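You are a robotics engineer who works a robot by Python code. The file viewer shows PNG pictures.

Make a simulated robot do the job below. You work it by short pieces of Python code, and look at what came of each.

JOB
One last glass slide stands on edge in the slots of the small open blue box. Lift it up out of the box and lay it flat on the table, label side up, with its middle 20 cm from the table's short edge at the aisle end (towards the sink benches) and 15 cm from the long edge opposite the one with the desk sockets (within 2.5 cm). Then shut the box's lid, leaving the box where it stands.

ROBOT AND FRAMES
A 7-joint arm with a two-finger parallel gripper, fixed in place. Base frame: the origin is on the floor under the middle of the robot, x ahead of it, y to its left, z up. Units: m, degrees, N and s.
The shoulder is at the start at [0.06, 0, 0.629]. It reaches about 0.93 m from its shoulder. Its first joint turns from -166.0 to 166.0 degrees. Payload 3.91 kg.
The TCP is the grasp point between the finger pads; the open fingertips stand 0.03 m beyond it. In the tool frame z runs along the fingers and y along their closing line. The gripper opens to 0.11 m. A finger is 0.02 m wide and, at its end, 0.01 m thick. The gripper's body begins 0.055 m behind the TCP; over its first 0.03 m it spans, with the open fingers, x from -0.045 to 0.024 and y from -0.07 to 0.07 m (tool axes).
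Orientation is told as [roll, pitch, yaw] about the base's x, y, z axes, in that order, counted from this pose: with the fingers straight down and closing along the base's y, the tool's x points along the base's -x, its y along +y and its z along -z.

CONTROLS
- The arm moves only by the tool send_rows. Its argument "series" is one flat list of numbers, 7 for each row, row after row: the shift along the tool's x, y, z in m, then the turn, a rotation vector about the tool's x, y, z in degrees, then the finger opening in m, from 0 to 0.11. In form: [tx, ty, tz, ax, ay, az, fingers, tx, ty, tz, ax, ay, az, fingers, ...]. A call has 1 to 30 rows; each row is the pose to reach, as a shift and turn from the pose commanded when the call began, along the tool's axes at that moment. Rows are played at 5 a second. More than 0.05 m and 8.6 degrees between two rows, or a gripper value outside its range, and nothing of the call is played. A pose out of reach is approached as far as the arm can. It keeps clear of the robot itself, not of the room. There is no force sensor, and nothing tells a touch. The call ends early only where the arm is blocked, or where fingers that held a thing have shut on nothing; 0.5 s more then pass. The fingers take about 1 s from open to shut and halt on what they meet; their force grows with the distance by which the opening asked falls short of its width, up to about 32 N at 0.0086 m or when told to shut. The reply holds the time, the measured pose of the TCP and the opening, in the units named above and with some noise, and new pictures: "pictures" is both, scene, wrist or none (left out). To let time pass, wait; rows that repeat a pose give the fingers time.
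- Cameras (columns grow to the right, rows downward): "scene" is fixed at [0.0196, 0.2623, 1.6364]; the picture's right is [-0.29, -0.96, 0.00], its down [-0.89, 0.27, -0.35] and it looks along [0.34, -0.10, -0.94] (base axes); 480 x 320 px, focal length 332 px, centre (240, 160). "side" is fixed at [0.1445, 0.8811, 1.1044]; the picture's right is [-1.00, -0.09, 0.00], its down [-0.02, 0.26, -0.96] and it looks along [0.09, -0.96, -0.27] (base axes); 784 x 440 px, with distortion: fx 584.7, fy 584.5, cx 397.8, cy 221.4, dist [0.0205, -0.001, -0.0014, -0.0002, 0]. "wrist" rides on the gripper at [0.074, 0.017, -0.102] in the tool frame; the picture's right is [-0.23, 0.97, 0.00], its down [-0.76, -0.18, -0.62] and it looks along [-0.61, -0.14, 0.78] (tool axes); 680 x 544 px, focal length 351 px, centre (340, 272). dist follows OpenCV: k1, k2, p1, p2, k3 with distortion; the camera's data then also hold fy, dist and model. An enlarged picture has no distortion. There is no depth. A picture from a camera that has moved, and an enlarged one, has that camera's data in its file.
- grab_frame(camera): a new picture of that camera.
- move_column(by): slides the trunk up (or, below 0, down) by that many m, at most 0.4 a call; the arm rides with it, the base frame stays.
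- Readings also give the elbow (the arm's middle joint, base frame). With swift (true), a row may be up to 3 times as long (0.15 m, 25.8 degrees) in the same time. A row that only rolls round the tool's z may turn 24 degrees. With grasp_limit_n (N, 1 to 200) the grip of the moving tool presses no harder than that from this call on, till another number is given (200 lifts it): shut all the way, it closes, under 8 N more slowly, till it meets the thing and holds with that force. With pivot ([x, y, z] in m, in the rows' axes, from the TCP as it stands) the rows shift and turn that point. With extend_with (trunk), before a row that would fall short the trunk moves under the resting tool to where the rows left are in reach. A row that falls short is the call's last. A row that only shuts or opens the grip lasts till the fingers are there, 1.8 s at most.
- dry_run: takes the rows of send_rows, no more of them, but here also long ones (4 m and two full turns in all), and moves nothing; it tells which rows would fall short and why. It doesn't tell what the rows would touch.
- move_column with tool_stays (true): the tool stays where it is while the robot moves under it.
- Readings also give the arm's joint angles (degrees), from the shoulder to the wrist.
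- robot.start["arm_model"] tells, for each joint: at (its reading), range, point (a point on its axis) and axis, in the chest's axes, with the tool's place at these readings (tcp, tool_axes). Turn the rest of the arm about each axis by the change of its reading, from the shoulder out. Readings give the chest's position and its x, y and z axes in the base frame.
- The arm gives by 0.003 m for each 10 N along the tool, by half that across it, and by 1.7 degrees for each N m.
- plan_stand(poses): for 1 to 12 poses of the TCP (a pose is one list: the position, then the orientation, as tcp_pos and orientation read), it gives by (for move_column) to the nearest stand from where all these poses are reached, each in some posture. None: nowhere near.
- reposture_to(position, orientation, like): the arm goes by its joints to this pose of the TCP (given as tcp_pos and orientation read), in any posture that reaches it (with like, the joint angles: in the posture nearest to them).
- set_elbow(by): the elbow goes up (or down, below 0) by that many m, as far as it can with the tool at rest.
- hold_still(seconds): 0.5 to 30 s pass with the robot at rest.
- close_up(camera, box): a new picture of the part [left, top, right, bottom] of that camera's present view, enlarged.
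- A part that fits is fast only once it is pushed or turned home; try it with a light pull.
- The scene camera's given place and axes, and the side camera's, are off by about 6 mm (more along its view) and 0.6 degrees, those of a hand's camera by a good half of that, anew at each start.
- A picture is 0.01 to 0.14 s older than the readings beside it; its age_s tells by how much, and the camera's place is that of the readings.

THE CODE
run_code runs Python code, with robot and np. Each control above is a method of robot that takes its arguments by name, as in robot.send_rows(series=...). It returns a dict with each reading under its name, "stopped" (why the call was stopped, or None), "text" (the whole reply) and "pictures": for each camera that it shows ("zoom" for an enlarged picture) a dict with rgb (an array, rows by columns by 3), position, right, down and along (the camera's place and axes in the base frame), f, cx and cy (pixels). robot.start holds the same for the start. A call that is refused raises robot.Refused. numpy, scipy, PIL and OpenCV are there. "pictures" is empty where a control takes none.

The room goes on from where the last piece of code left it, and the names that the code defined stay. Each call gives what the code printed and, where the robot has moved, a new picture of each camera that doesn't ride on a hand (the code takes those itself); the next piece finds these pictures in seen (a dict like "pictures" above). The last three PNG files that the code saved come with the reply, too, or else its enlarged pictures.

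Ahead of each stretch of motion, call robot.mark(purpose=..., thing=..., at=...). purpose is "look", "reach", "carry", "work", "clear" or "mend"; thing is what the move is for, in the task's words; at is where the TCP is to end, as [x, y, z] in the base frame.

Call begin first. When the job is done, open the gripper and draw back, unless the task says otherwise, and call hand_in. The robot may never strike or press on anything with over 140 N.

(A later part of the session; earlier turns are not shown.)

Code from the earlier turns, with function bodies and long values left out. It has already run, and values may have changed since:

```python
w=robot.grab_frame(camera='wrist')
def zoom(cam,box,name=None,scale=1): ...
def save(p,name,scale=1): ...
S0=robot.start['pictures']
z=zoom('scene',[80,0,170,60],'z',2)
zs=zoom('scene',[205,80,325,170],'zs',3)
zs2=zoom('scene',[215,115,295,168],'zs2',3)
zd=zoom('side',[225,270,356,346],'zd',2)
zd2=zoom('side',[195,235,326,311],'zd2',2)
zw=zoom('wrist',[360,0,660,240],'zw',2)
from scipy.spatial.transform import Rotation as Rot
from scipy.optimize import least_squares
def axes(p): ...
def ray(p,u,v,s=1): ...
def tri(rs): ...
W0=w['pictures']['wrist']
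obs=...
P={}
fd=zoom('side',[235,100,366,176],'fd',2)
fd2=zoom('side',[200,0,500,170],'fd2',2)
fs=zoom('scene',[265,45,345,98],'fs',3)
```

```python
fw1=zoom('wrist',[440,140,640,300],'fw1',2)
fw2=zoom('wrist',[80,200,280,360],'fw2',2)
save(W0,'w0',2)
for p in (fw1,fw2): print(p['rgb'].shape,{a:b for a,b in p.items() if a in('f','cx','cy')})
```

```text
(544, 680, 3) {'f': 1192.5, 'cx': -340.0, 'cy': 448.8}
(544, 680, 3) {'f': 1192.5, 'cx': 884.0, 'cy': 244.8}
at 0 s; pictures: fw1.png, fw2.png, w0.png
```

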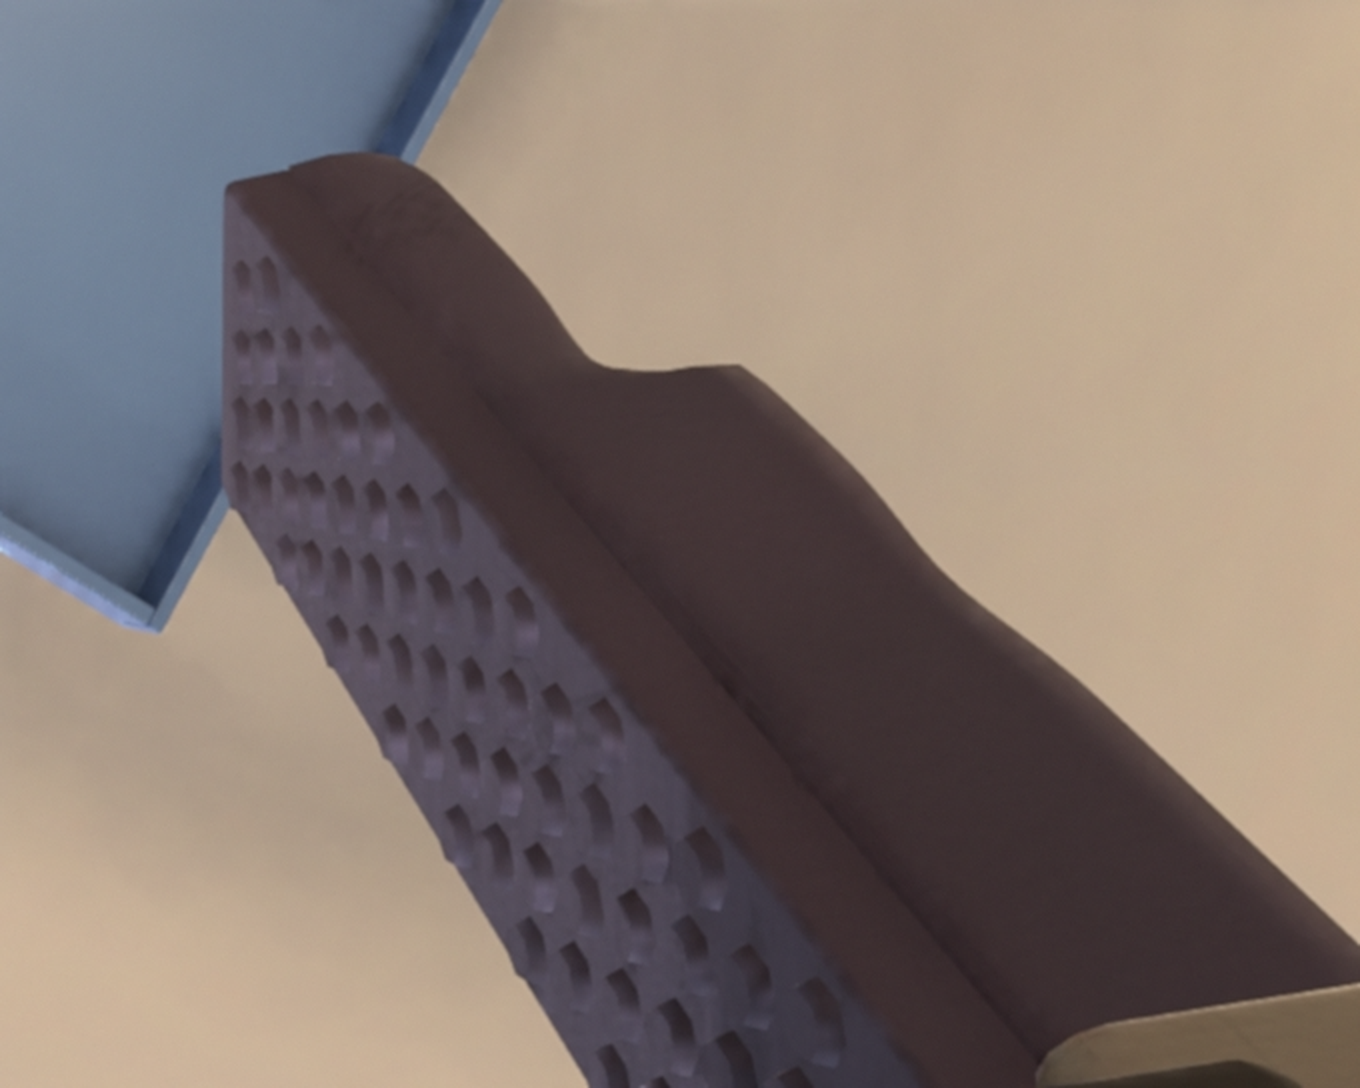

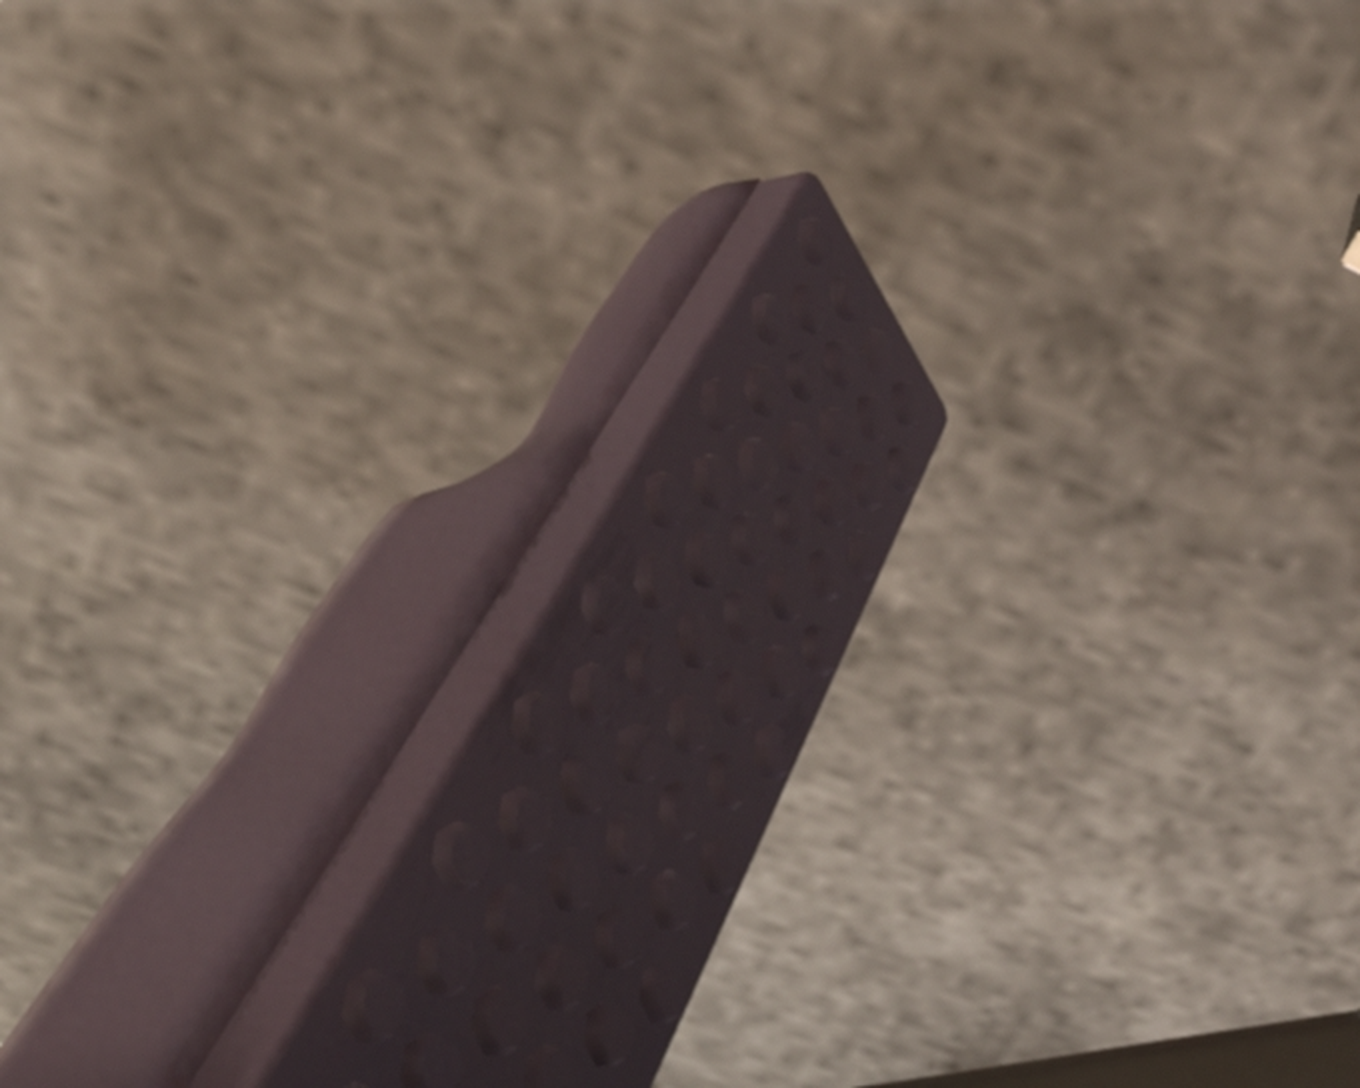

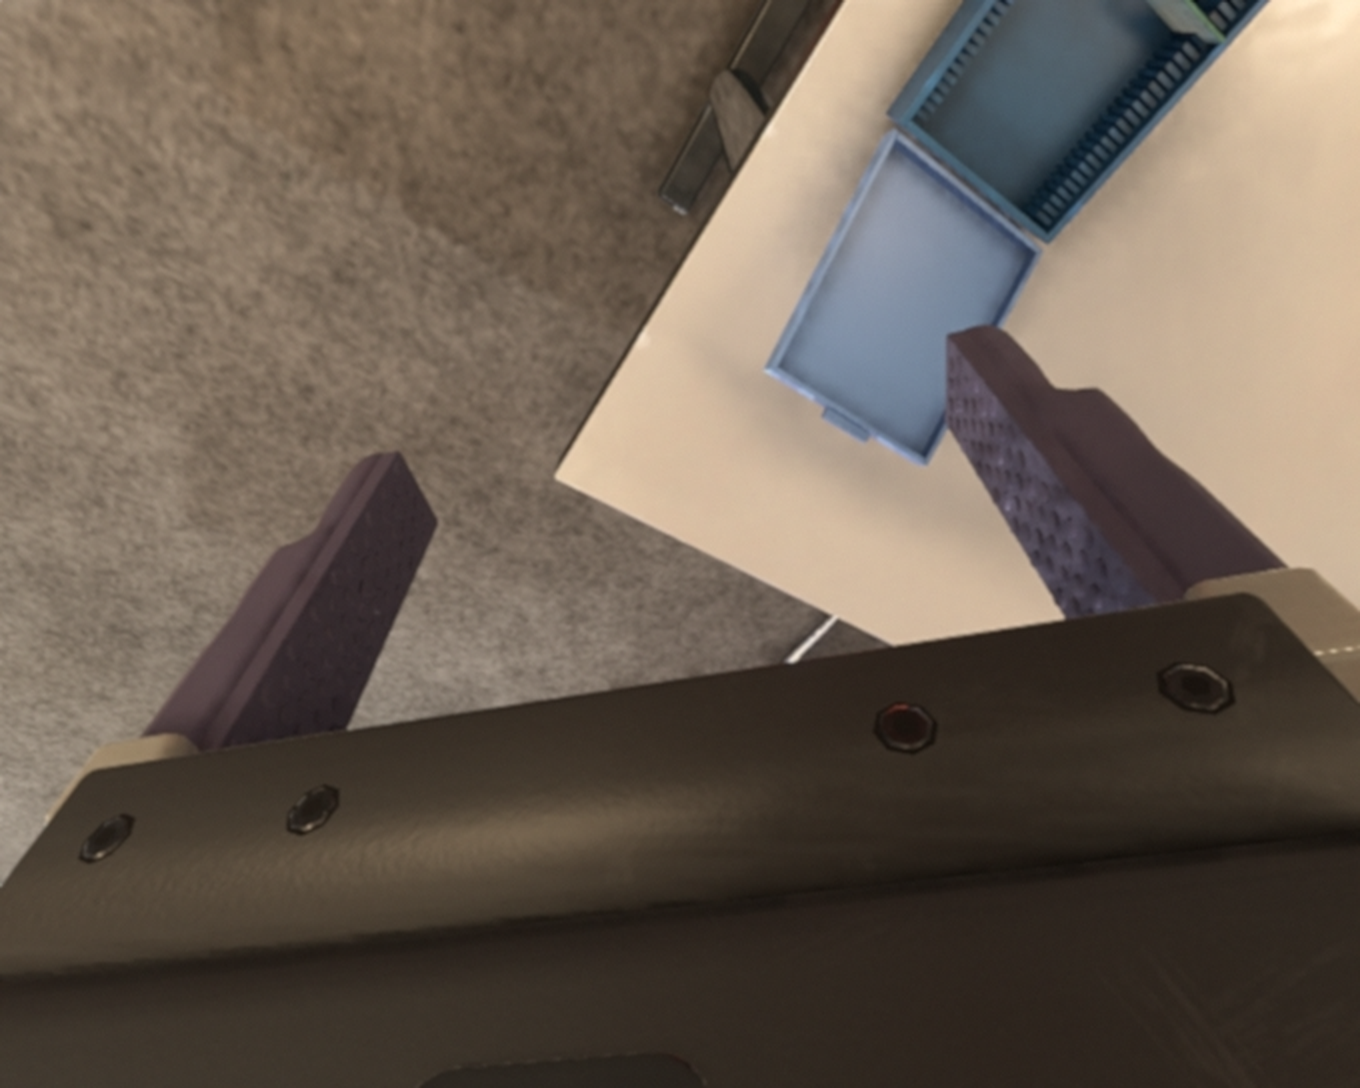

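```python
R0=np.array([[-1,0,0],[0,1,0],[0,0,-1.]])
def Rof(o): return Rot.from_euler('xyz',o,degrees=True).as_matrix()@R0
def ori(R): return Rot.from_matrix(R@R0.T).as_euler('xyz',degrees=True)
def pose(r): return np.array(r['tcp_pos']),Rof(r['orientation']),r['finger_gap']
POS={0:pose(robot.start)}
p0,Rt0,_=POS[0]
WC_p=Rt0.T@(W0['position']-p0); WC_R=Rt0.T@axes(W0); print(WC_p,WC_R)
tc1=zoom('scene',[165,262,245,315],'tc1',3)
tc2=zoom('scene',[0,165,80,218],'tc2',3)
tc3=zoom('side',[440,364,571,440],'tc3',2)
```

```text
[ 0.0739  0.0166 -0.1026] [[-0.2251 -0.7617 -0.6076]
 [ 0.9743 -0.1757 -0.1406]
 [ 0.0003 -0.6236  0.7817]]
at 0 s; pictures: tc1.png, tc2.png, tc3.png
```

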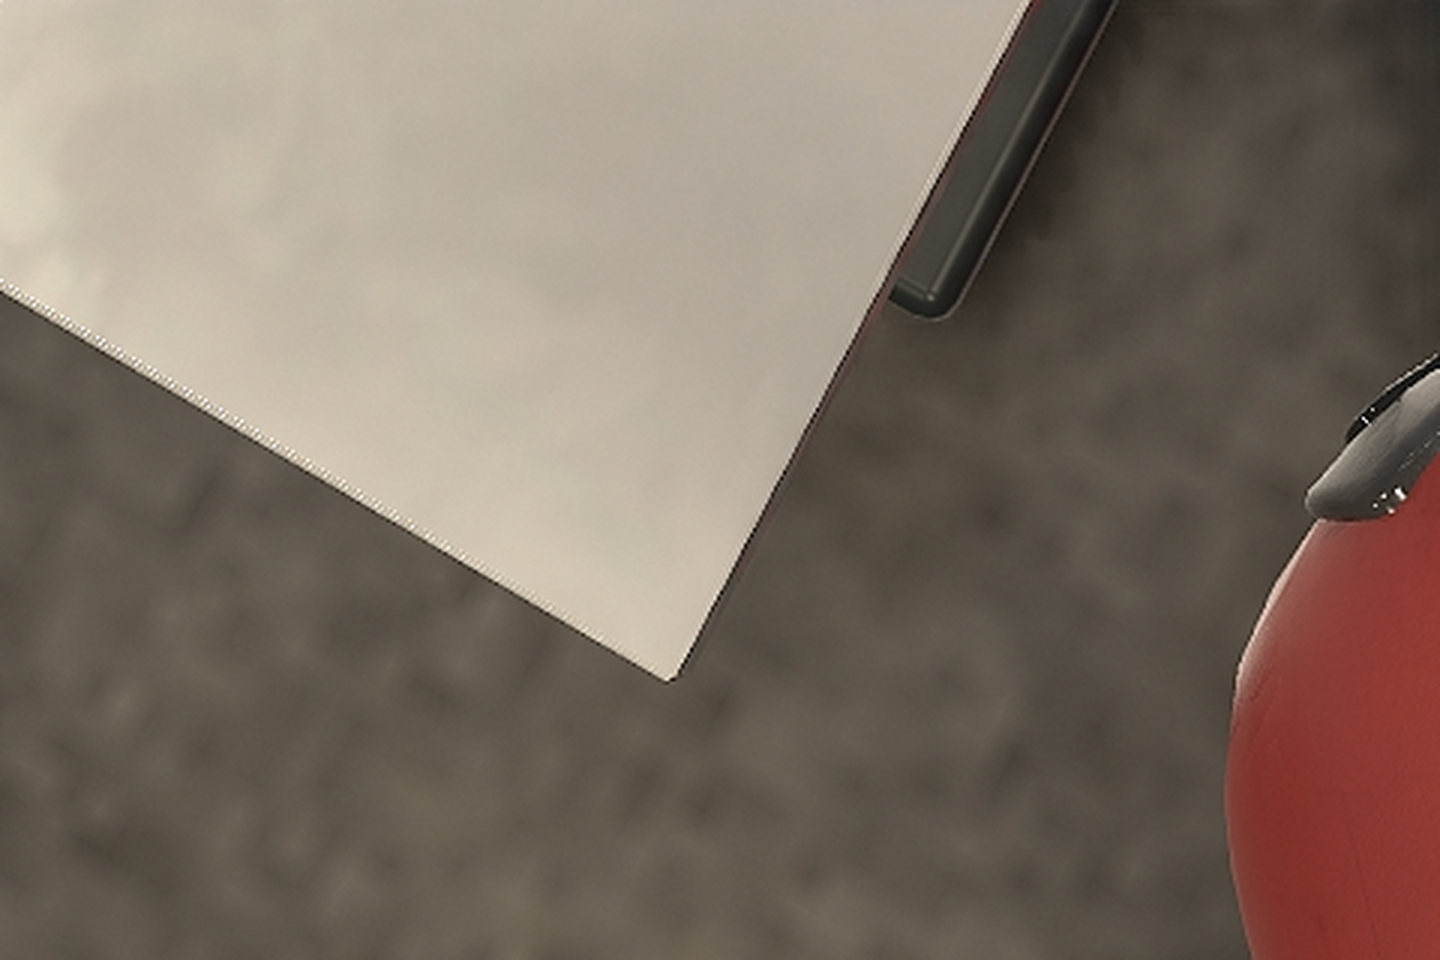

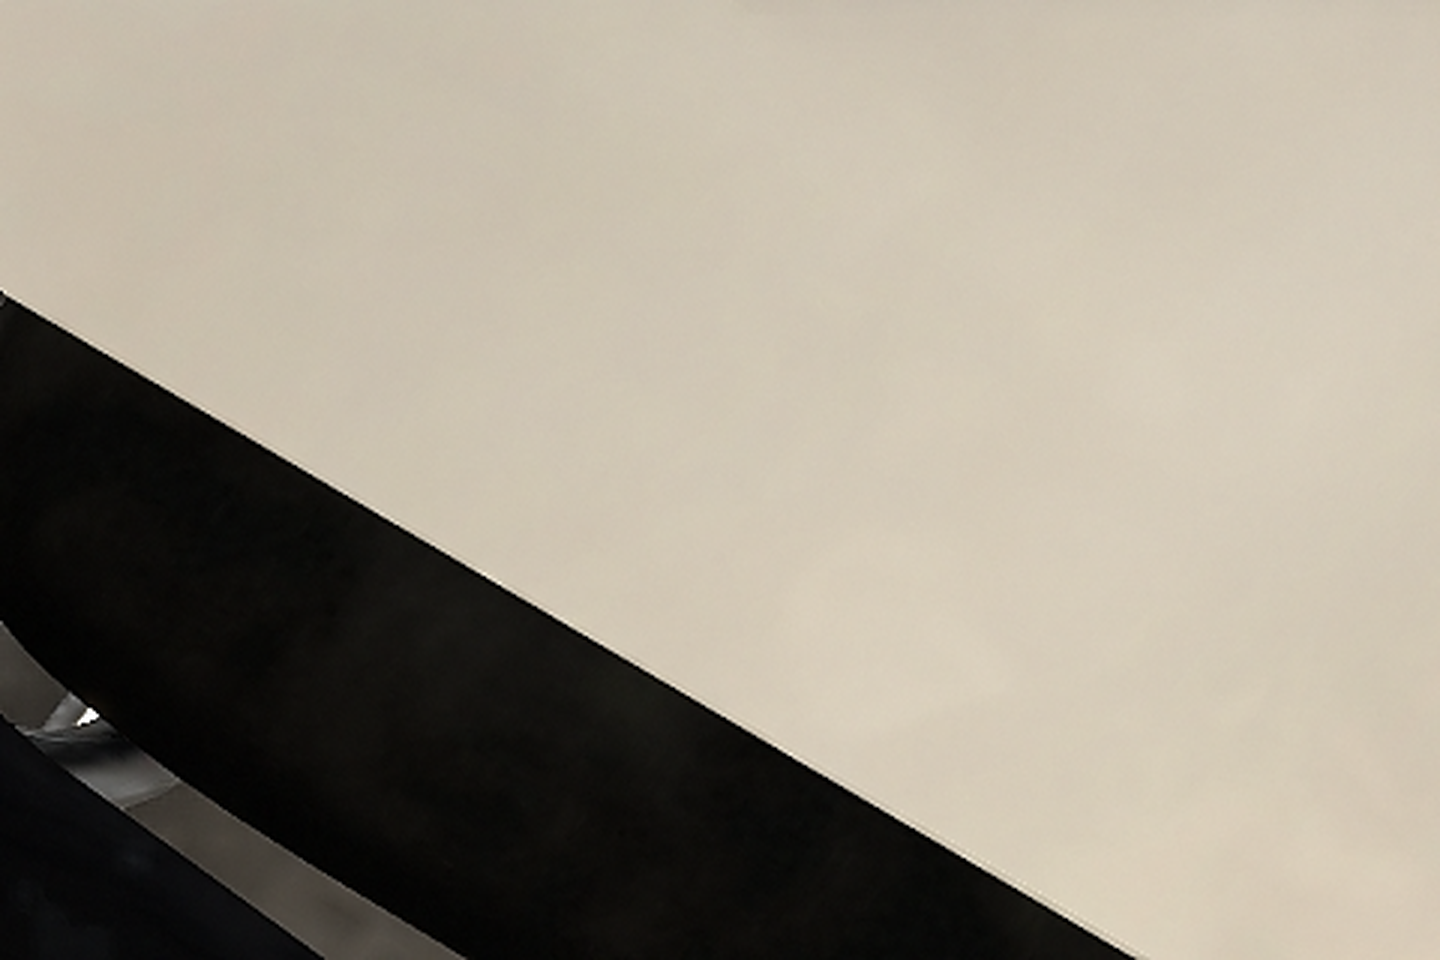

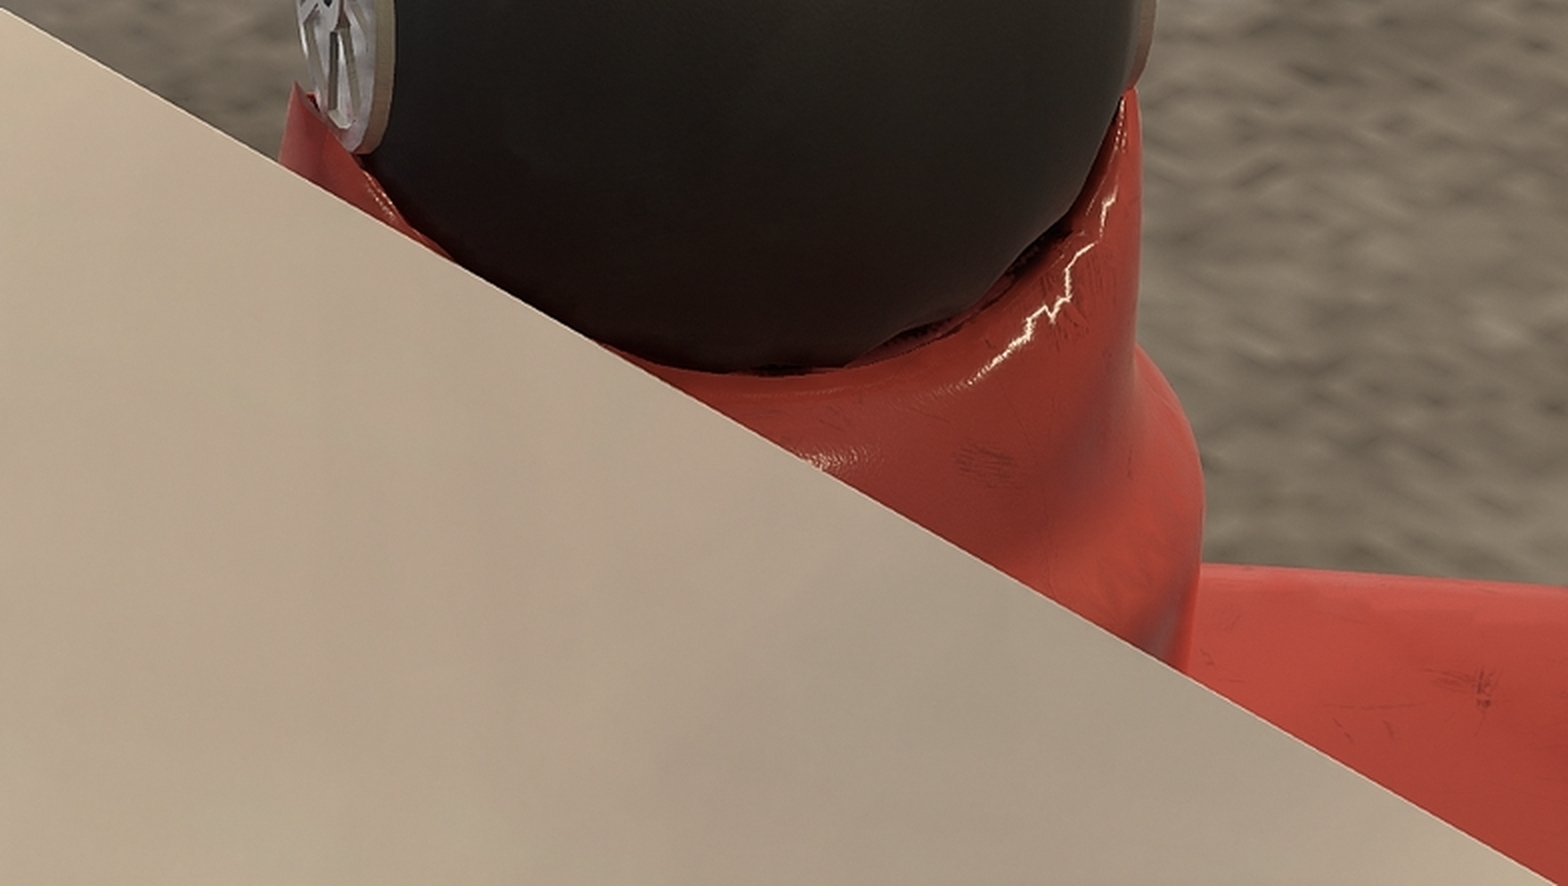

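```python
D=np.radians
PR={} # name:(prior, sigma)
for c,sp,sr in (('scene',.006,.6),('side',.006,.6),('wrist',.003,.35)):
    for i in range(3):
        PR[f'{c}p{i}']=(0,sp*(1.5 if i==2 else 1)); PR[f'{c}r{i}']=(0,D(sr))
PR.update(bx=(.375,1),by=(.113,1),zt=(.74,1),psi=(D(45),1),BW=(.085,1),BL=(.098,1),BH=(.024,1),
  sa=(0,.002),sf=(.03,1),sh=(.028,1),sl=(.076,.001),sy=(0,.001),
  l0f=(-.052,1),l0z=(.024,1),l1f=(-.14,1),l1z=(.076,1),LW=(.085,1),
  tx=(0,1),ty=(.37,1),tpsi=(D(45),1),TW=(.7,1),
  fw=(.01,.001),fz=(.03,.002),fy=(0,.0005),mx=(.005,1),my=(.015,.003),mz=(-.04,1),gx=(.024,.002),gy1=(.04,1),gy2=(.025,1),gz=(-.065,1))
def addpose(i,r):
    POS[i]=pose(r) if isinstance(r,dict) else r
    for j in range(3):
        PR[f'P{i}p{j}']=(0,.0005); PR[f'P{i}r{j}']=(0,D(.1))
addpose(0,robot.start)
def v3(q,n): return np.array([q[n+str(i)] for i in range(3)])
def tp(q,i):
    p,R,g=POS[i]; return p+v3(q,f'P{i}p'),Rot.from_rotvec(v3(q,f'P{i}r')).as_matrix()@R,g
def cam(q,c,i):
    if c=='wrist':
        p,R,g=tp(q,i); o=p+R@WC_p; M=R@WC_R
    else: o=S0[c]['position'];M=AX[c]
    return o+M@v3(q,c+'p'),M@Rot.from_rotvec(v3(q,c+'r')).as_matrix()
AX={c:axes(S0[c]) for c in('scene','side')}
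def bx(q,a,f,z):
    c,s=np.cos(q['psi']),np.sin(q['psi']); return np.array([q['bx']+a*c-f*s,q['by']+a*s+f*c,q['zt']+z])
def tb(q,a,b,z=0): # a from the short edge, b from the near long edge
    c,s=np.cos(q['tpsi']),np.sin(q['tpsi']); return np.array([q['tx']+a*c+b*s,q['ty']+a*s-b*c,q['zt']+z])
def pt(q,n,i):
    if n in('FL','FR','BL','BR','FLb','FRb','BLb','BRb'):
        return bx(q,q['BW']/2*(1 if n[1]=='L' else -1),q['BL']/2*(1 if n[0]=='F' else -1),0 if n[-1]=='b' else q['BH'])
    if n in('SL','SR'):
        s=1 if n[1]=='L' else -1; return bx(q,q['sa']+s*q['sl']/2,q['sf']+s*q['sy'],q['sh'])
    if n[:2] in('Lf','Lh'):
        k='l1' if n[1]=='f' else 'l0'; return bx(q,q['LW']/2*(1 if n[2]=='L' else -1),q[k+'f'],q[k+'z'])
    if n=='TC': return tb(q,0,q['TW'])
    if n=='TN': return tb(q,0,0)
    if n[0]=='X': return np.array([q[n+'x'],q[n+'y'],q['zt']])
    p,R,g=tp(q,i); sg=lambda c:1 if c=='+' else -1
    if n[0]=='t': v=[sg(n[1])*q['fw'],sg(n[2])*(g/2+q['fy']),q['fz']]
    if n[0]=='m': v=[sg(n[1])*q['mx'],sg(n[2])*(g/2+q['my']),q['mz']]
    if n[0]=='g': v=[q['gx'],sg(n[1])*q['gy'+n[2]],q['gz']]
    return p+R@np.array(v)
def proj(q,c,p,X,s=1,i=0):
    o,M=cam(q,c,i); d=M.T@(X-o); return np.array([p['cx']+p['f']*d[0]/d[2],p['cy']+p['f']*d[1]/d[2]])*s
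def ray2(q,c,p,u,v,s=1,i=0):
    o,M=cam(q,c,i); d=M@np.array([(u/s-p['cx'])/p['f'],(v/s-p['cy'])/p['f'],1.]); return o,d/np.linalg.norm(d)
OB=[]
for k,o in obs.items():
    for c,p,u,v,s in o:
        if k=='TC' and c=='wrist': u,v,s=555,477,2
        OB.append((k,0,c,p,u,v,s,2.5))
OB+=[('BLb',0,'side',zd,285,555,2,3),('BRb',0,'wrist',zw,376,260,2,3),('TN',0,'scene',tc1,671,684,3,2.5),('TC',0,'scene',fs,939,650,3,2.5),
('m-+',0,'side',fd,561,180,2,2),('m++',0,'side',fd,647,181,2,2),('m-+',0,'scene',fs,497,465,3,2),('m++',0,'scene',fs,529,539,3,2),
('g+1',0,'side',fd,829,43,2,2),('g+2',0,'side',fd,868,31,2,2),('g-2',0,'side',fd2,602,521,2,2),('g-1',0,'side',fd2,617,517,2,2),
('g+1',0,'scene',fs,806,529,3,2),('g+2',0,'scene',fs,973,484,3,2),
('g+1',0,'wrist',W0,1196,687,2,2),('g+2',0,'wrist',W0,905,727,2,2),('g-2',0,'wrist',W0,313,809,2,2),('g-1',0,'wrist',W0,106,838,2,2),
('t--',0,'side',fd,811,640,2,3),('t+-',0,'side',fd,940,642,2,3),('t++',0,'side',fd,742,779,2,4),('t++',0,'scene',fs,563,887,3,4),
('t++',0,'wrist',fw1,225,183,2,4),('t-+',0,'wrist',fw1,222,497,2,5),('t+-',0,'wrist',fw2,815,168,2,4),('t--',0,'wrist',fw2,950,415,2,4)]
LN=[('short',0,'side',tc3,0,7,2,2.5),('short',0,'side',tc3,1557,886,2,2.5),('short',0,'side',zd,820,150,2,2.5),('short',0,'side',zd,1568,572,2,2.5),
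('far',0,'side',zd2,0,448,2,2.5),('far',0,'side',zd2,343,371,2,2.5),('near',0,'scene',tc2,0,290,3,2.5),('near',0,'scene',tc2,1137,960,3,2.5),
('far',0,'scene',z,532,0,2,2.5),('far',0,'scene',z,960,186,2,2.5),('short',0,'scene',zs,778,960,3,2.5),
('short',0,'wrist',zw,286,0,2,3),('short',0,'wrist',zw,0,462,2,3),('far',0,'wrist',W0,893,644,2,2.5)]
def line(q,n):
    return {'short':(tb(q,0,0),tb(q,0,1)),'near':(tb(q,0,0),tb(q,1,0)),'far':(tb(q,0,q['TW']),tb(q,1,q['TW']))}[n]
def fit(verbose=True):
    names=list(PR); x0=np.array([PR[n][0] for n in names]); sg=np.array([PR[n][1] for n in names])
    def res(x):
        q=dict(zip(names,x)); r=[]
        for n,i,c,p,u,v,s,e in OB: r+=list((proj(q,c,p,pt(q,n,i),s,i)-[u,v])/e)
        for n,i,c,p,u,v,s,e in LN:
            o,d=ray2(q,c,p,u,v,s,i);A,B=line(q,n);N=np.cross(A-o,B-o);N/=np.linalg.norm(N); r.append(N@d*p['f']*s/e)
        return np.r_[r,(x-x0)/sg]
    xs=np.array([Q.get(n,PR[n][0]) for n in names]) if 'Q' in globals() else x0
    so=least_squares(res,xs,method='lm'); q=dict(zip(names,so.x))
    C=np.linalg.inv(so.jac.T@so.jac); sd=dict(zip(names,np.sqrt(np.diag(C))))
    print('cost',2*so.cost,len(so.fun)-len(names))
    for k,o in enumerate(OB):
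        r=so.fun[2*k:2*k+2]
        if abs(r).max()>1.8: print(o[:3],r*o[-1])
    print(so.fun[2*len(OB):2*len(OB)+len(LN)])
    if verbose:
        print('; '.join(f"{n}={np.degrees(q[n]):.2f}±{np.degrees(sd[n]):.2f}" if ('psi' in n or n[-2]=='r') else f"{n}={q[n]*1000:.1f}±{sd[n]*1000:.1f}" for n in names))
    return q
Q=fit()
print(tb(Q,.2,.15))
```

```text
cost 33.71520640999653 132
('LfR', 0, 'wrist') [ 1.3914 -4.548 ]
[-0.5383 -0.0726 -0.7705 -0.4548  0.1244 -0.0946  0.2917 -0.2587  0.0358 -0.2845  0.0911  0.3394  1.4059 -0.0082]
scenep0=-3.2±2.1; scener0=-0.36±0.12; scenep1=0.4±2.0; scener1=-0.20±0.12; scenep2=6.2±4.3; scener2=0.09±0.14; sidep0=1.4±2.4; sider0=0.00±0.07; sidep1=-2.1±2.1; sider1=-0.48±0.13; sidep2=-1.0±5.0; sider2=-0.14±0.08; wristp0=2.4±0.2; wristr0=0.24±0.14; wristp1=-0.2±1.1; wristr1=0.11±0.10; wristp2=5.7±1.5; wristr2=-0.00±0.08; bx=375.1±0.7; by=120.6±1.0; zt=741.0±2.2; psi=45.06±0.15; BW=84.8±0.5; BL=102.7±0.6; BH=23.7±0.3; sa=-0.1±0.2; sf=28.7±0.3; sh=27.8±0.3; sl=75.5±0.5; sy=-0.0±0.2; l0f=-54.3±0.4; l0z=23.5±0.3; l1f=-143.3±0.8; l1z=75.1±0.5; LW=85.0±0.5; tx=13.0±2.4; ty=368.9±2.4; tpsi=45.06±0.16; TW=715.7±3.8; fw=9.8±0.1; fz=29.0±1.7; fy=0.5±0.3; mx=5.5±0.1; my=16.1±0.5; mz=-49.2±1.7; gx=23.0±0.2; gy1=45.8±0.4; gy2=25.1±0.3; gz=-64.6±1.7; P0p0=-0.0±0.5; P0r0=-0.04±0.08; P0p1=-0.0±0.5; P0r1=0.00±0.09; P0p2=0.0±0.5; P0r2=-0.01±0.09
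[0.2605 0.4045 0.741 ]
at 0 s; pictures: none, as the robot has not moved
```

```python
r=robot.grab_frame(camera='wrist'); print(r['text']); print(r['pictures']['wrist']['position'])
ez=np.array([0,0,1.])
def AF(psi): return np.array([np.cos(psi),np.sin(psi),0]),np.array([-np.sin(psi),np.cos(psi),0])
def Rg(th,psi):
    a,f=AF(psi); t=D(th); z=-f*np.sin(t)-ez*np.cos(t); x=-f*np.cos(t)+ez*np.sin(t); return np.array([x,np.cross(z,x),z]).T
CMD=[p0.copy(),Rt0.copy(),0.11]
def rows(path,start=None):
    p,R,_=start or CMD; s=[]
    for P_,R_,g in path: s+=list(R.T@(P_-p))+list(Rot.from_matrix(R.T@R_).as_rotvec(degrees=True))+[g]
    return [float(v) for v in s]
def steps(path,start=None):
    pp=[tuple(start or CMD)]+list(path)
    return max(np.linalg.norm(b[0]-a[0]) for a,b in zip(pp,pp[1:])),max(np.degrees(Rot.from_matrix(a[1].T@b[1]).magnitude()) for a,b in zip(pp,pp[1:]))
def go(path,**k):
    r=robot.send_rows(series=rows(path),**k); CMD[:]=[path[-1][0].copy(),path[-1][1].copy(),path[-1][2]]
    print(r['text']); p,R,g=pose(r); print('stopped',r['stopped'],'err mm',(p-CMD[0])*1000,'deg',Rot.from_matrix(R@CMD[1].T).as_rotvec(degrees=True)); return r
def ease(t,k=.25):
    v=1/(1-k)
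    return v*t*t/(2*k) if t<k else (1-v*(1-t)**2/(2*k) if t>1-k else v*(t-k/2))
def slerp(A,B,s): return A@Rot.from_rotvec(s*Rot.from_matrix(A.T@B).as_rotvec()).as_matrix()
def lin(a,b,n,k=.25,piv=np.zeros(3)):
    out=[]
    for i in range(1,n+1):
        s=ease(i/n,k) if k else i/n; R=slerp(a[1],b[1],s)
        out.append(((a[0]+a[1]@piv)*(1-s)+(b[0]+b[1]@piv)*s-R@piv,R,a[2]*(1-s)+b[2]*s))
    return out
COR=np.array([-.01,0,.03])
for th in (55,65,72):
    R=Rg(th,Q['psi']); pre=(bx(Q,0,Q['sf']+.006,.05)-R@COR,R,.088)
    path=lin(CMD,pre,25); print(th,pre[0],ori(R),steps(path))
    d=robot.dry_run(series=rows(path)); print(d)
```

```text
taken
[ 0.3195 -0.0207  1.0815]
55 [0.3372 0.1584 0.8164] [ -0.      55.     135.0634] (np.float64(0.013892974991426938), np.float64(7.486356427286003))
{'stopped': None, 'text': "would fall short: row 13, 14, 15, 16, 17, 18, 19, 20, 21, 22, 23, 24, 25 (row 13: the arm would meet the robot's body; short by 0.014 m and 7.0 degrees; another posture of the arm reaches the last pose; with extend_with the robot looks for a place from which the rows are in reach)", 'would fall short': "row 13, 14, 15, 16, 17, 18, 19, 20, 21, 22, 23, 24, 25 (row 13: the arm would meet the robot's body; short by 0.014 m and 7.0 degrees; another posture of the arm reaches the last pose; with extend_with the robot looks for a place from which the rows are in reach)", 'pictures': {}}
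65 [0.3343 0.1613 0.8128] [  0.      65.     135.0634] (np.float64(0.014165374670857774), np.float64(7.59431079116283))
{'stopped': None, 'text': "would fall short: row 21, 22, 23, 24, 25 (row 21: the arm would meet the robot's body; short by 0.008 m and 4.0 degrees; another posture of the arm reaches the last pose; with extend_with the robot looks for a place from which the rows are in reach)", 'would fall short': "row 21, 22, 23, 24, 25 (row 21: the arm would meet the robot's body; short by 0.008 m and 4.0 degrees; another posture of the arm reaches the last pose; with extend_with the robot looks for a place from which the rows are in reach)", 'pictures': {}}
72 [0.3325 0.1631 0.8098] [  0.      72.     135.0634] (np.float64(0.014355002693022288), np.float64(7.678927705067114))
{'stopped': None, 'text': "would fall short: row 20, 21, 22, 23, 24, 25 (row 20: the arm would meet the robot's body; short by 0.011 m and 6.0 degrees; another posture of the arm reaches the last pose; with extend_with the robot looks for a place from which the rows are in reach)", 'would fall short': "row 20, 21, 22, 23, 24, 25 (row 20: the arm would meet the robot's body; short by 0.011 m and 6.0 degrees; another posture of the arm reaches the last pose; with extend_with the robot looks for a place from which the rows are in reach)", 'pictures': {}}
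at 0 s; pictures: scene, side
```

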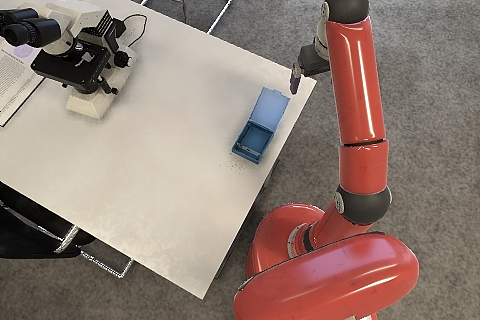

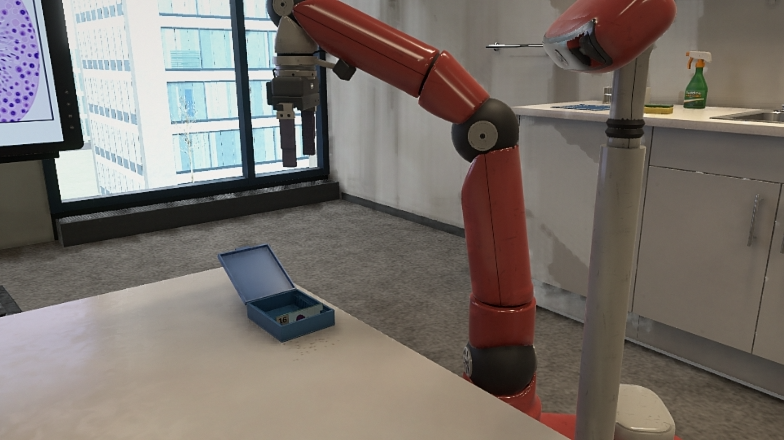

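```python
AM=robot.start['arm_model']
CH=np.array(robot.start['chest position']); CA=np.array(robot.start['chest axes']).T
def fk(j):
    R=np.eye(3);t=np.zeros(3);pts=[]
    for k in range(7):
        p=np.array(AM['point'][k]);a=np.array(AM['axis'][k]);a/=np.linalg.norm(a)
        pts.append(CH+CA@(R@p+t))
        Rk=Rot.from_rotvec(a*D(j[k]-AM['at'][k])).as_matrix(); t=t+R@(p-Rk@p); R=R@Rk
    return CH+CA@(R@np.array(AM['tcp'])+t),CA@R@np.array(AM['tool_axes']).T,pts
lo,hi=np.array(AM['range']).T
def ik(p,R,j0,w=1e-4):
    j0=np.clip(j0,lo+.01,hi-.01)
    def res(j):
        P_,R_,_=fk(j); return np.r_[P_-p,.3*Rot.from_matrix(R_@R.T).as_rotvec(),w*(j-j0)]
    s=least_squares(res,j0,bounds=(lo,hi)); return s.x,np.linalg.norm(s.fun[:6])
def follow(path,j,every=3):
    for i,(p,R,g) in enumerate(path):
        j,e=ik(p,R,j)
        if i%every==0 or i==len(path)-1: pts=fk(j)[2]; print(i+1,np.round(j),round(e,4),'elbow',np.round(pts[3],3),'wrist',np.round(pts[5],3))
    return j
J=np.array(robot.start['joint angles'])
R=Rg(65,Q['psi']); pre=(bx(Q,0,Q['sf']+.006,.05)-R@COR,R,.088)
follow(lin(CMD,pre,25),J)
for th in (0,30,40,45,50):
    R=Rg(th,Q['psi']); pre=(bx(Q,0,Q['sf']+.006,.05)-R@COR,R,.088)
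    print(th,robot.dry_run(series=rows(lin(CMD,pre,25)))['text'])
```

```text
1 [ 77.  -1.  70.  66.   0. 115.  -7.] 0.0 elbow [ 0.097 -0.001  1.004] wrist [ 0.394 -0.035  1.183]
4 [ 76.  -4.  69.  69.  -2. 114. -16.] 0.0 elbow [0.092 0.021 1.004] wrist [ 0.396 -0.005  1.172]
7 [ 70. -11.  65.  77.  -7. 109. -32.] 0.0001 elbow [0.074 0.065 1.   ] wrist [0.392 0.061 1.141]
10 [ 61. -18.  63.  86. -14. 102. -46.] 0.0 elbow [0.043 0.1   0.992] wrist [0.373 0.135 1.097]
13 [ 51. -23.  62.  96. -21.  95. -57.] 0.0 elbow [0.007 0.12  0.983] wrist [0.34  0.198 1.047]
16 [ 42. -26.  63. 105. -27.  86. -66.] 0.0 elbow [-0.028  0.125  0.973] wrist [0.296 0.247 0.995]
19 [ 33. -28.  65. 113. -34.  78. -74.] 0.0 elbow [-0.059  0.118  0.967] wrist [0.248 0.279 0.944]
22 [ 26. -29.  66. 119. -39.  73. -79.] 0.0 elbow [-0.076  0.106  0.964] wrist [0.214 0.291 0.91 ]
25 [ 24. -29.  67. 121. -41.  71. -81.] 0.0 elbow [-0.081  0.102  0.963] wrist [0.203 0.293 0.899]
0 every row is in reach
30 every row is in reach
40 every row is in reach
45 every row is in reach
50 every row is in reach
at 0 s; pictures: scene, side
```

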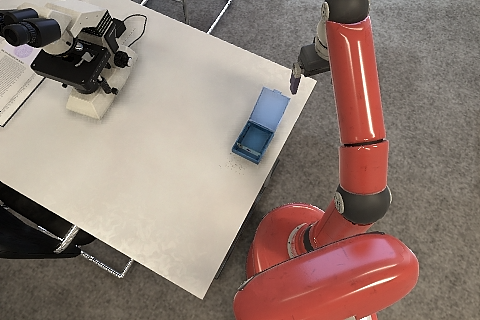

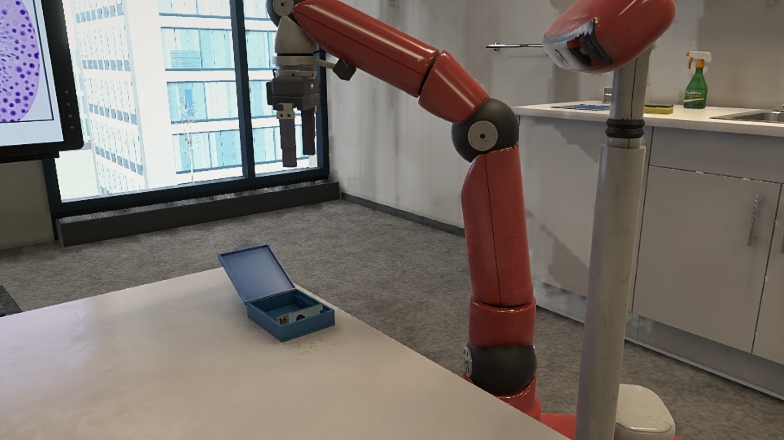

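```python
TH=68
R=Rg(TH,Q['psi']); pre=(bx(Q,0,Q['sf']+.012,.07)-R@COR,R,.11)
def ik_el(p,R,j0,el):
    j0=np.clip(j0,lo+.01,hi-.01)
    def res(j):
        P_,R_,pts=fk(j); return np.r_[P_-p,.3*Rot.from_matrix(R_@R.T).as_rotvec(),.03*(pts[3]-el),1e-6*(j-j0)]
    s=least_squares(res,j0,bounds=(lo,hi)); return s.x,np.linalg.norm(s.fun[:6])
for ex in (-.02,.01,.04,.07,.1):
    j,e=ik_el(pre[0],pre[1],np.array([24,-20,67,121,-41,71,-81.]),np.array([ex,.05,1.]))
    pts=fk(j)[2];print(ex,np.round(j),round(e,4),pts[3],pts[5])
```

```text
-0.02 [  7. -16.  61. 119. -53.  85. -70.] 0.0 [-0.023   0.0435  0.9942] [0.1948 0.3007 0.9083]
0.01 [ -1. -13.  56. 119. -55.  89. -67.] 0.0 [-0.0032  0.0298  0.9996] [0.1948 0.3007 0.9083]
0.04 [-16.  -9.  44. 119. -58.  93. -65.] 0.0 [0.0199 0.0157 1.0037] [0.1948 0.3007 0.9083]
0.07 [-46.  -7.  18. 119. -60.  97. -62.] 0.0001 [0.0463 0.0019 1.006 ] [0.1948 0.3007 0.9083]
0.1 [-91.  -7. -23. 119. -63. 102. -59.] 0.0001 [ 0.0757 -0.011   1.0058] [0.1948 0.3007 0.9083]
at 0 s; pictures: none, as the robot has not moved
```

```python
for ex in (.1,.13,.16):
    j,e=ik_el(pre[0],pre[1],np.array([55,9,125,119,-65,105,-55.]),np.array([ex,.0,1.]))
    pts=fk(j)[2];print(ex,np.round(j),round(e,4),pts[3],pts[5])
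JB,e=ik_el(pre[0],pre[1],np.array([55,9,125,119,-65,105,-55.]),np.array([.11,.0,1.]))
for s in np.linspace(0,1,9):
    j=J+(JB-J)*s; p,R_,pts=fk(j); print(np.round(j),'tips',p+R_@[-.01,.06,.03],p+R_@[-.01,-.06,.03],'el',pts[3])
gr=(bx(Q,0,Q['sf']-.002,.0247)-R@COR,R,.085)
jj=follow(lin(pre,gr,4),JB)
up=(gr[0]+[0,0,.05],R,.07)
Rp=Rg(0,Q['psi']); pl=(tb(Q,.2,.15,.04),Rp,.07)
jj=follow(lin(gr,up,3)+lin(up,pl,12),jj)
```

```text
0.1 [ 69.   9. 139. 119. -64. 105. -58.] 0.0 [ 0.0942 -0.018   1.0043] [0.1947 0.3007 0.9083]
0.13 [ 51.  13. 125. 119. -66. 110. -55.] 0.0 [ 0.1227 -0.0268  1.0001] [0.1947 0.3007 0.9083]
0.16 [ 40.  17. 118. 119. -68. 115. -53.] 0.0 [ 0.1516 -0.0336  0.9935] [0.1947 0.3007 0.9083]
[ 77.   0.  70.  65.   0. 115.  -7.] tips [0.4028 0.0208 0.9509] [ 0.4028 -0.0992  0.9509] el [ 0.0983 -0.0046  1.0043]
[ 75.   1.  78.  72.  -8. 114. -13.] tips [0.3888 0.0418 0.9091] [ 0.4167 -0.0744  0.9196] el [ 0.1006 -0.006   1.0041]
[ 73.   2.  86.  78. -16. 113. -19.] tips [0.3697 0.0581 0.8736] [ 0.4267 -0.0458  0.8923] el [ 0.1023 -0.0072  1.0039]
[ 71.   4.  94.  85. -24. 112. -26.] tips [0.3493 0.0688 0.8453] [ 0.4331 -0.0137  0.8693] el [ 0.1035 -0.0085  1.0037]
[ 69.   5. 102.  92. -32. 111. -32.] tips [0.3311 0.0747 0.8245] [0.4356 0.0218 0.8505] el [ 0.1041 -0.0101  1.0036]
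[ 67.   6. 110.  99. -41. 110. -38.] tips [0.3176 0.0781 0.8112] [0.4337 0.0607 0.8358] el [ 0.1044 -0.012   1.0035]
[ 65.   7. 117. 105. -49. 109. -44.] tips [0.3096 0.0825 0.805 ] [0.4262 0.1027 0.8246] el [ 0.1043 -0.0144  1.0034]
[ 63.   9. 125. 112. -57. 108. -51.] tips [0.306  0.0912 0.8052] [0.4117 0.1469 0.8166] el [ 0.104  -0.0175  1.0033]
[ 61.  10. 133. 119. -65. 107. -57.] tips [0.3039 0.1069 0.811 ] [0.3887 0.1918 0.811 ] el [ 0.1036 -0.0212  1.0032]
1 [ 62.  10. 133. 120. -65. 106. -56.] 0.0 elbow [ 0.103 -0.02   1.003] wrist [0.196 0.299 0.901]
4 [ 62.   7. 130. 125. -64.  99. -52.] 0.0 elbow [ 0.098 -0.008  1.004] wrist [0.205 0.291 0.863]
1 [ 62.   9. 131. 124. -65. 102. -54.] 0.0 elbow [ 0.101 -0.016  1.004] wrist [0.205 0.291 0.877]
4 [ 62.  11. 133. 118. -65. 106. -58.] 0.0 elbow [ 0.107 -0.028  1.002] wrist [0.204 0.294 0.916]
7 [ 61.   4. 130. 107. -47.  98. -63.] 0.0 elbow [0.087 0.013 1.005] wrist [0.208 0.335 0.955]
10 [ 66.  -5. 128.  95. -21.  89. -71.] 0.0 elbow [0.064 0.066 1.   ] wrist [0.226 0.373 0.986]
13 [ 75. -13. 130.  88.   5.  85. -79.] 0.0 elbow [0.06 0.11 0.99] wrist [0.254 0.399 0.989]
15 [ 77. -14. 131.  87.  11.  84. -81.] 0.0 elbow [0.062 0.119 0.987] wrist [0.26  0.405 0.986]
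at 0 s; pictures: none, as the robot has not moved
```

```python
robot.mark(purpose='reach',thing='glass slide',at=[float(v) for v in gr[0]])
r=robot.reposture_to(position=[float(v) for v in pre[0]],orientation=[float(v) for v in ori(pre[1])],like=[float(v) for v in JB])
print(r['text']); r1=r
CMD[:]=[pre[0].copy(),pre[1].copy(),.11]
print(pre[0],ori(pre[1]))
W1=robot.grab_frame(camera='wrist')['pictures']['wrist']; save(W1,'w1',2)
```

```text
clock: 2.9
tcp_pos: [0.3297, 0.1665, 0.8315]
orientation: [-0.1, 67.9, 135.0]
finger_gap: 0.1099
joint angles: [56.6, 11.6, 129.5, 119.1, -65.6, 108.5, -56.4]
elbow: [0.1124, -0.0274, 0.9973]
trunk travel left (down, up): [-0.184, 0.006]
chest position: [0.0008, 0.0005, 0.6281]
chest axes: [[1.0, 0.0, -0.0005], [0.0, 1.0, -0.0018], [0.0005, 0.0018, 1.0]]
[0.3293 0.1664 0.8316] [  0.      68.     135.0634]
at 3 s; pictures: scene, side, w1.png
```

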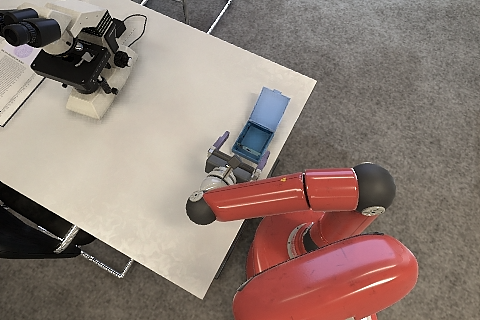

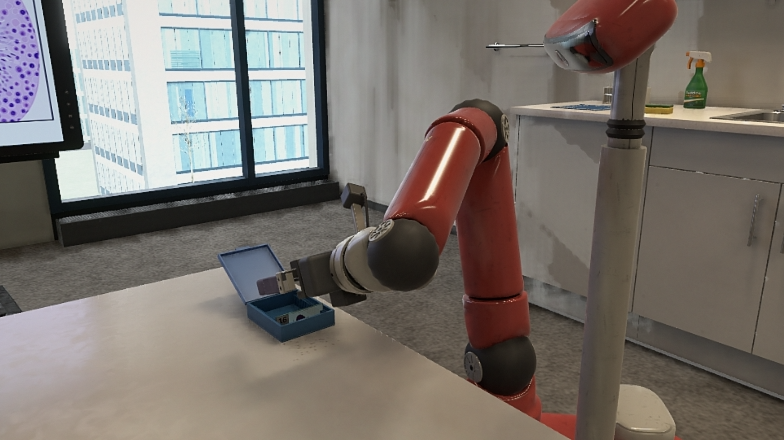

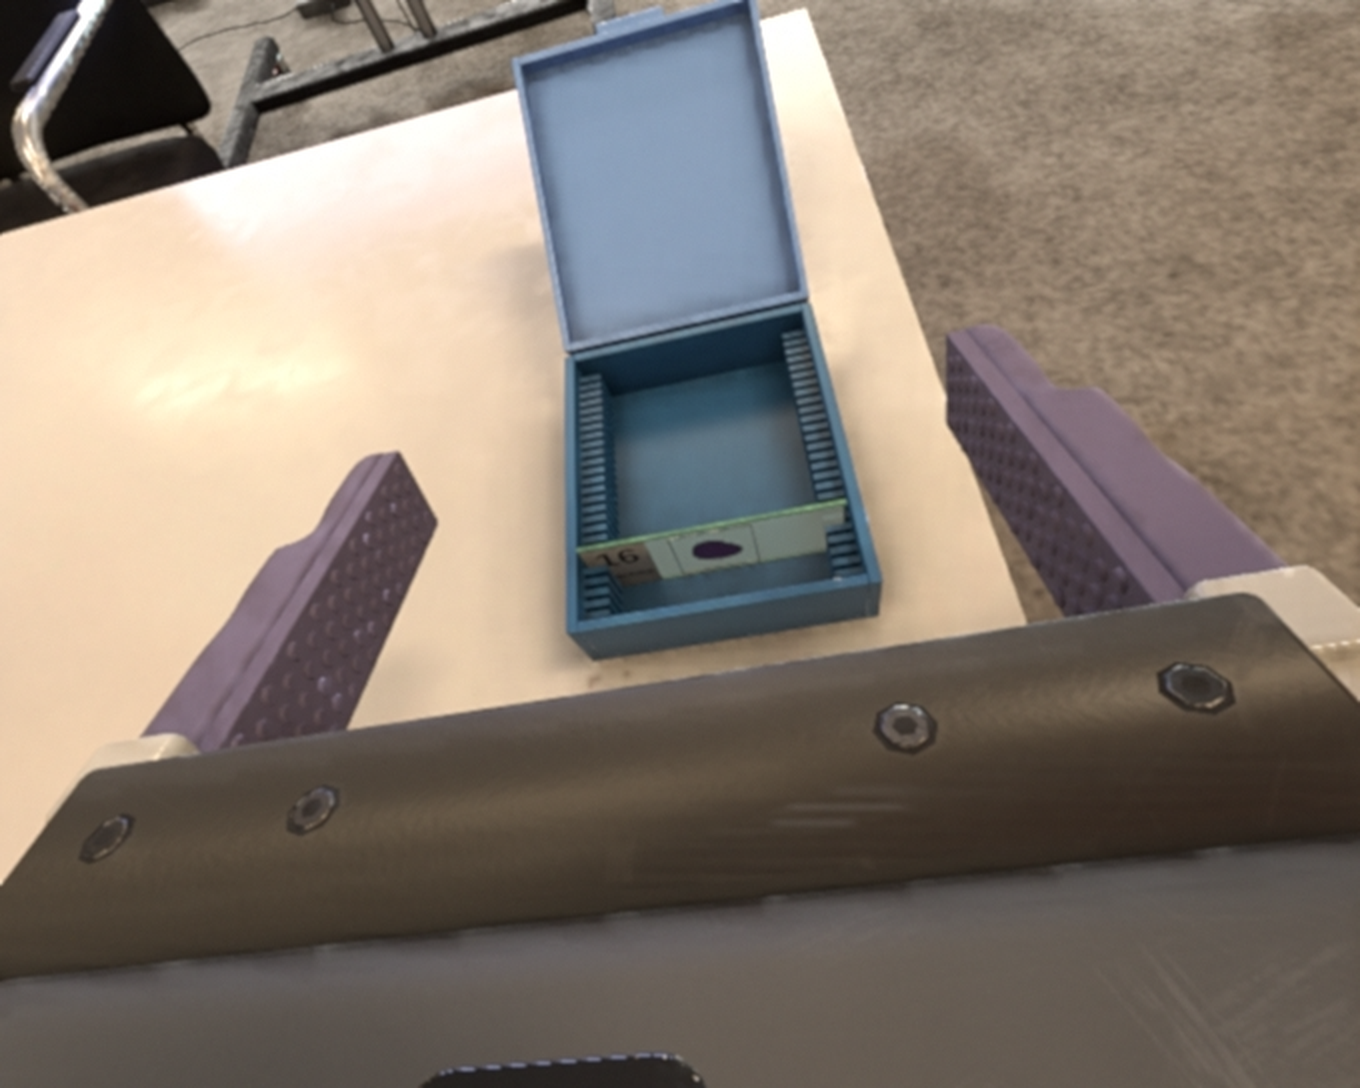

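```python
addpose(1,r1)
for n in PR: Q.setdefault(n,PR[n][0])
a1=zoom('wrist',[240,140,480,332],'a1',2)
b1=zoom('scene',[197,124,280,179],'b1',3)
c1=zoom('side',[240,262,371,336],'c1',2)
def pred(c,p,s,i,names):
    print(c,{n:tuple(int(round(v)) for v in proj(Q,c,p,pt(Q,n,i),s,i)) for n in names})
pred('wrist',a1,2,1,['FL','FR','BL','BR','FLb','FRb','SL','SR'])
pred('scene',b1,3,1,['t++','t-+','t+-','t--','g+1','g+2','g-2','g-1'])
pred('side',c1,2,1,['t+-','t--','m+-','m--'])
```

```text
wrist {'FL': (251, 994), 'FR': (1145, 845), 'BL': (247, 216), 'BR': (942, 61), 'FLb': (328, 1076), 'FRb': (1136, 947), 'SL': (281, 761), 'SR': (1043, 622)}
scene {'t++': (1216, 457), 't-+': (1186, 541), 't+-': (566, 144), 't--': (547, 231), 'g+1': (916, 783), 'g+2': (784, 717), 'g-2': (467, 560), 'g-1': (338, 496)}
side {'t+-': (269, 208), 't--': (310, 382), 'm+-': (455, 212), 'm--': (481, 320)}
at 3 s; pictures: a1.png, b1.png, c1.png
```

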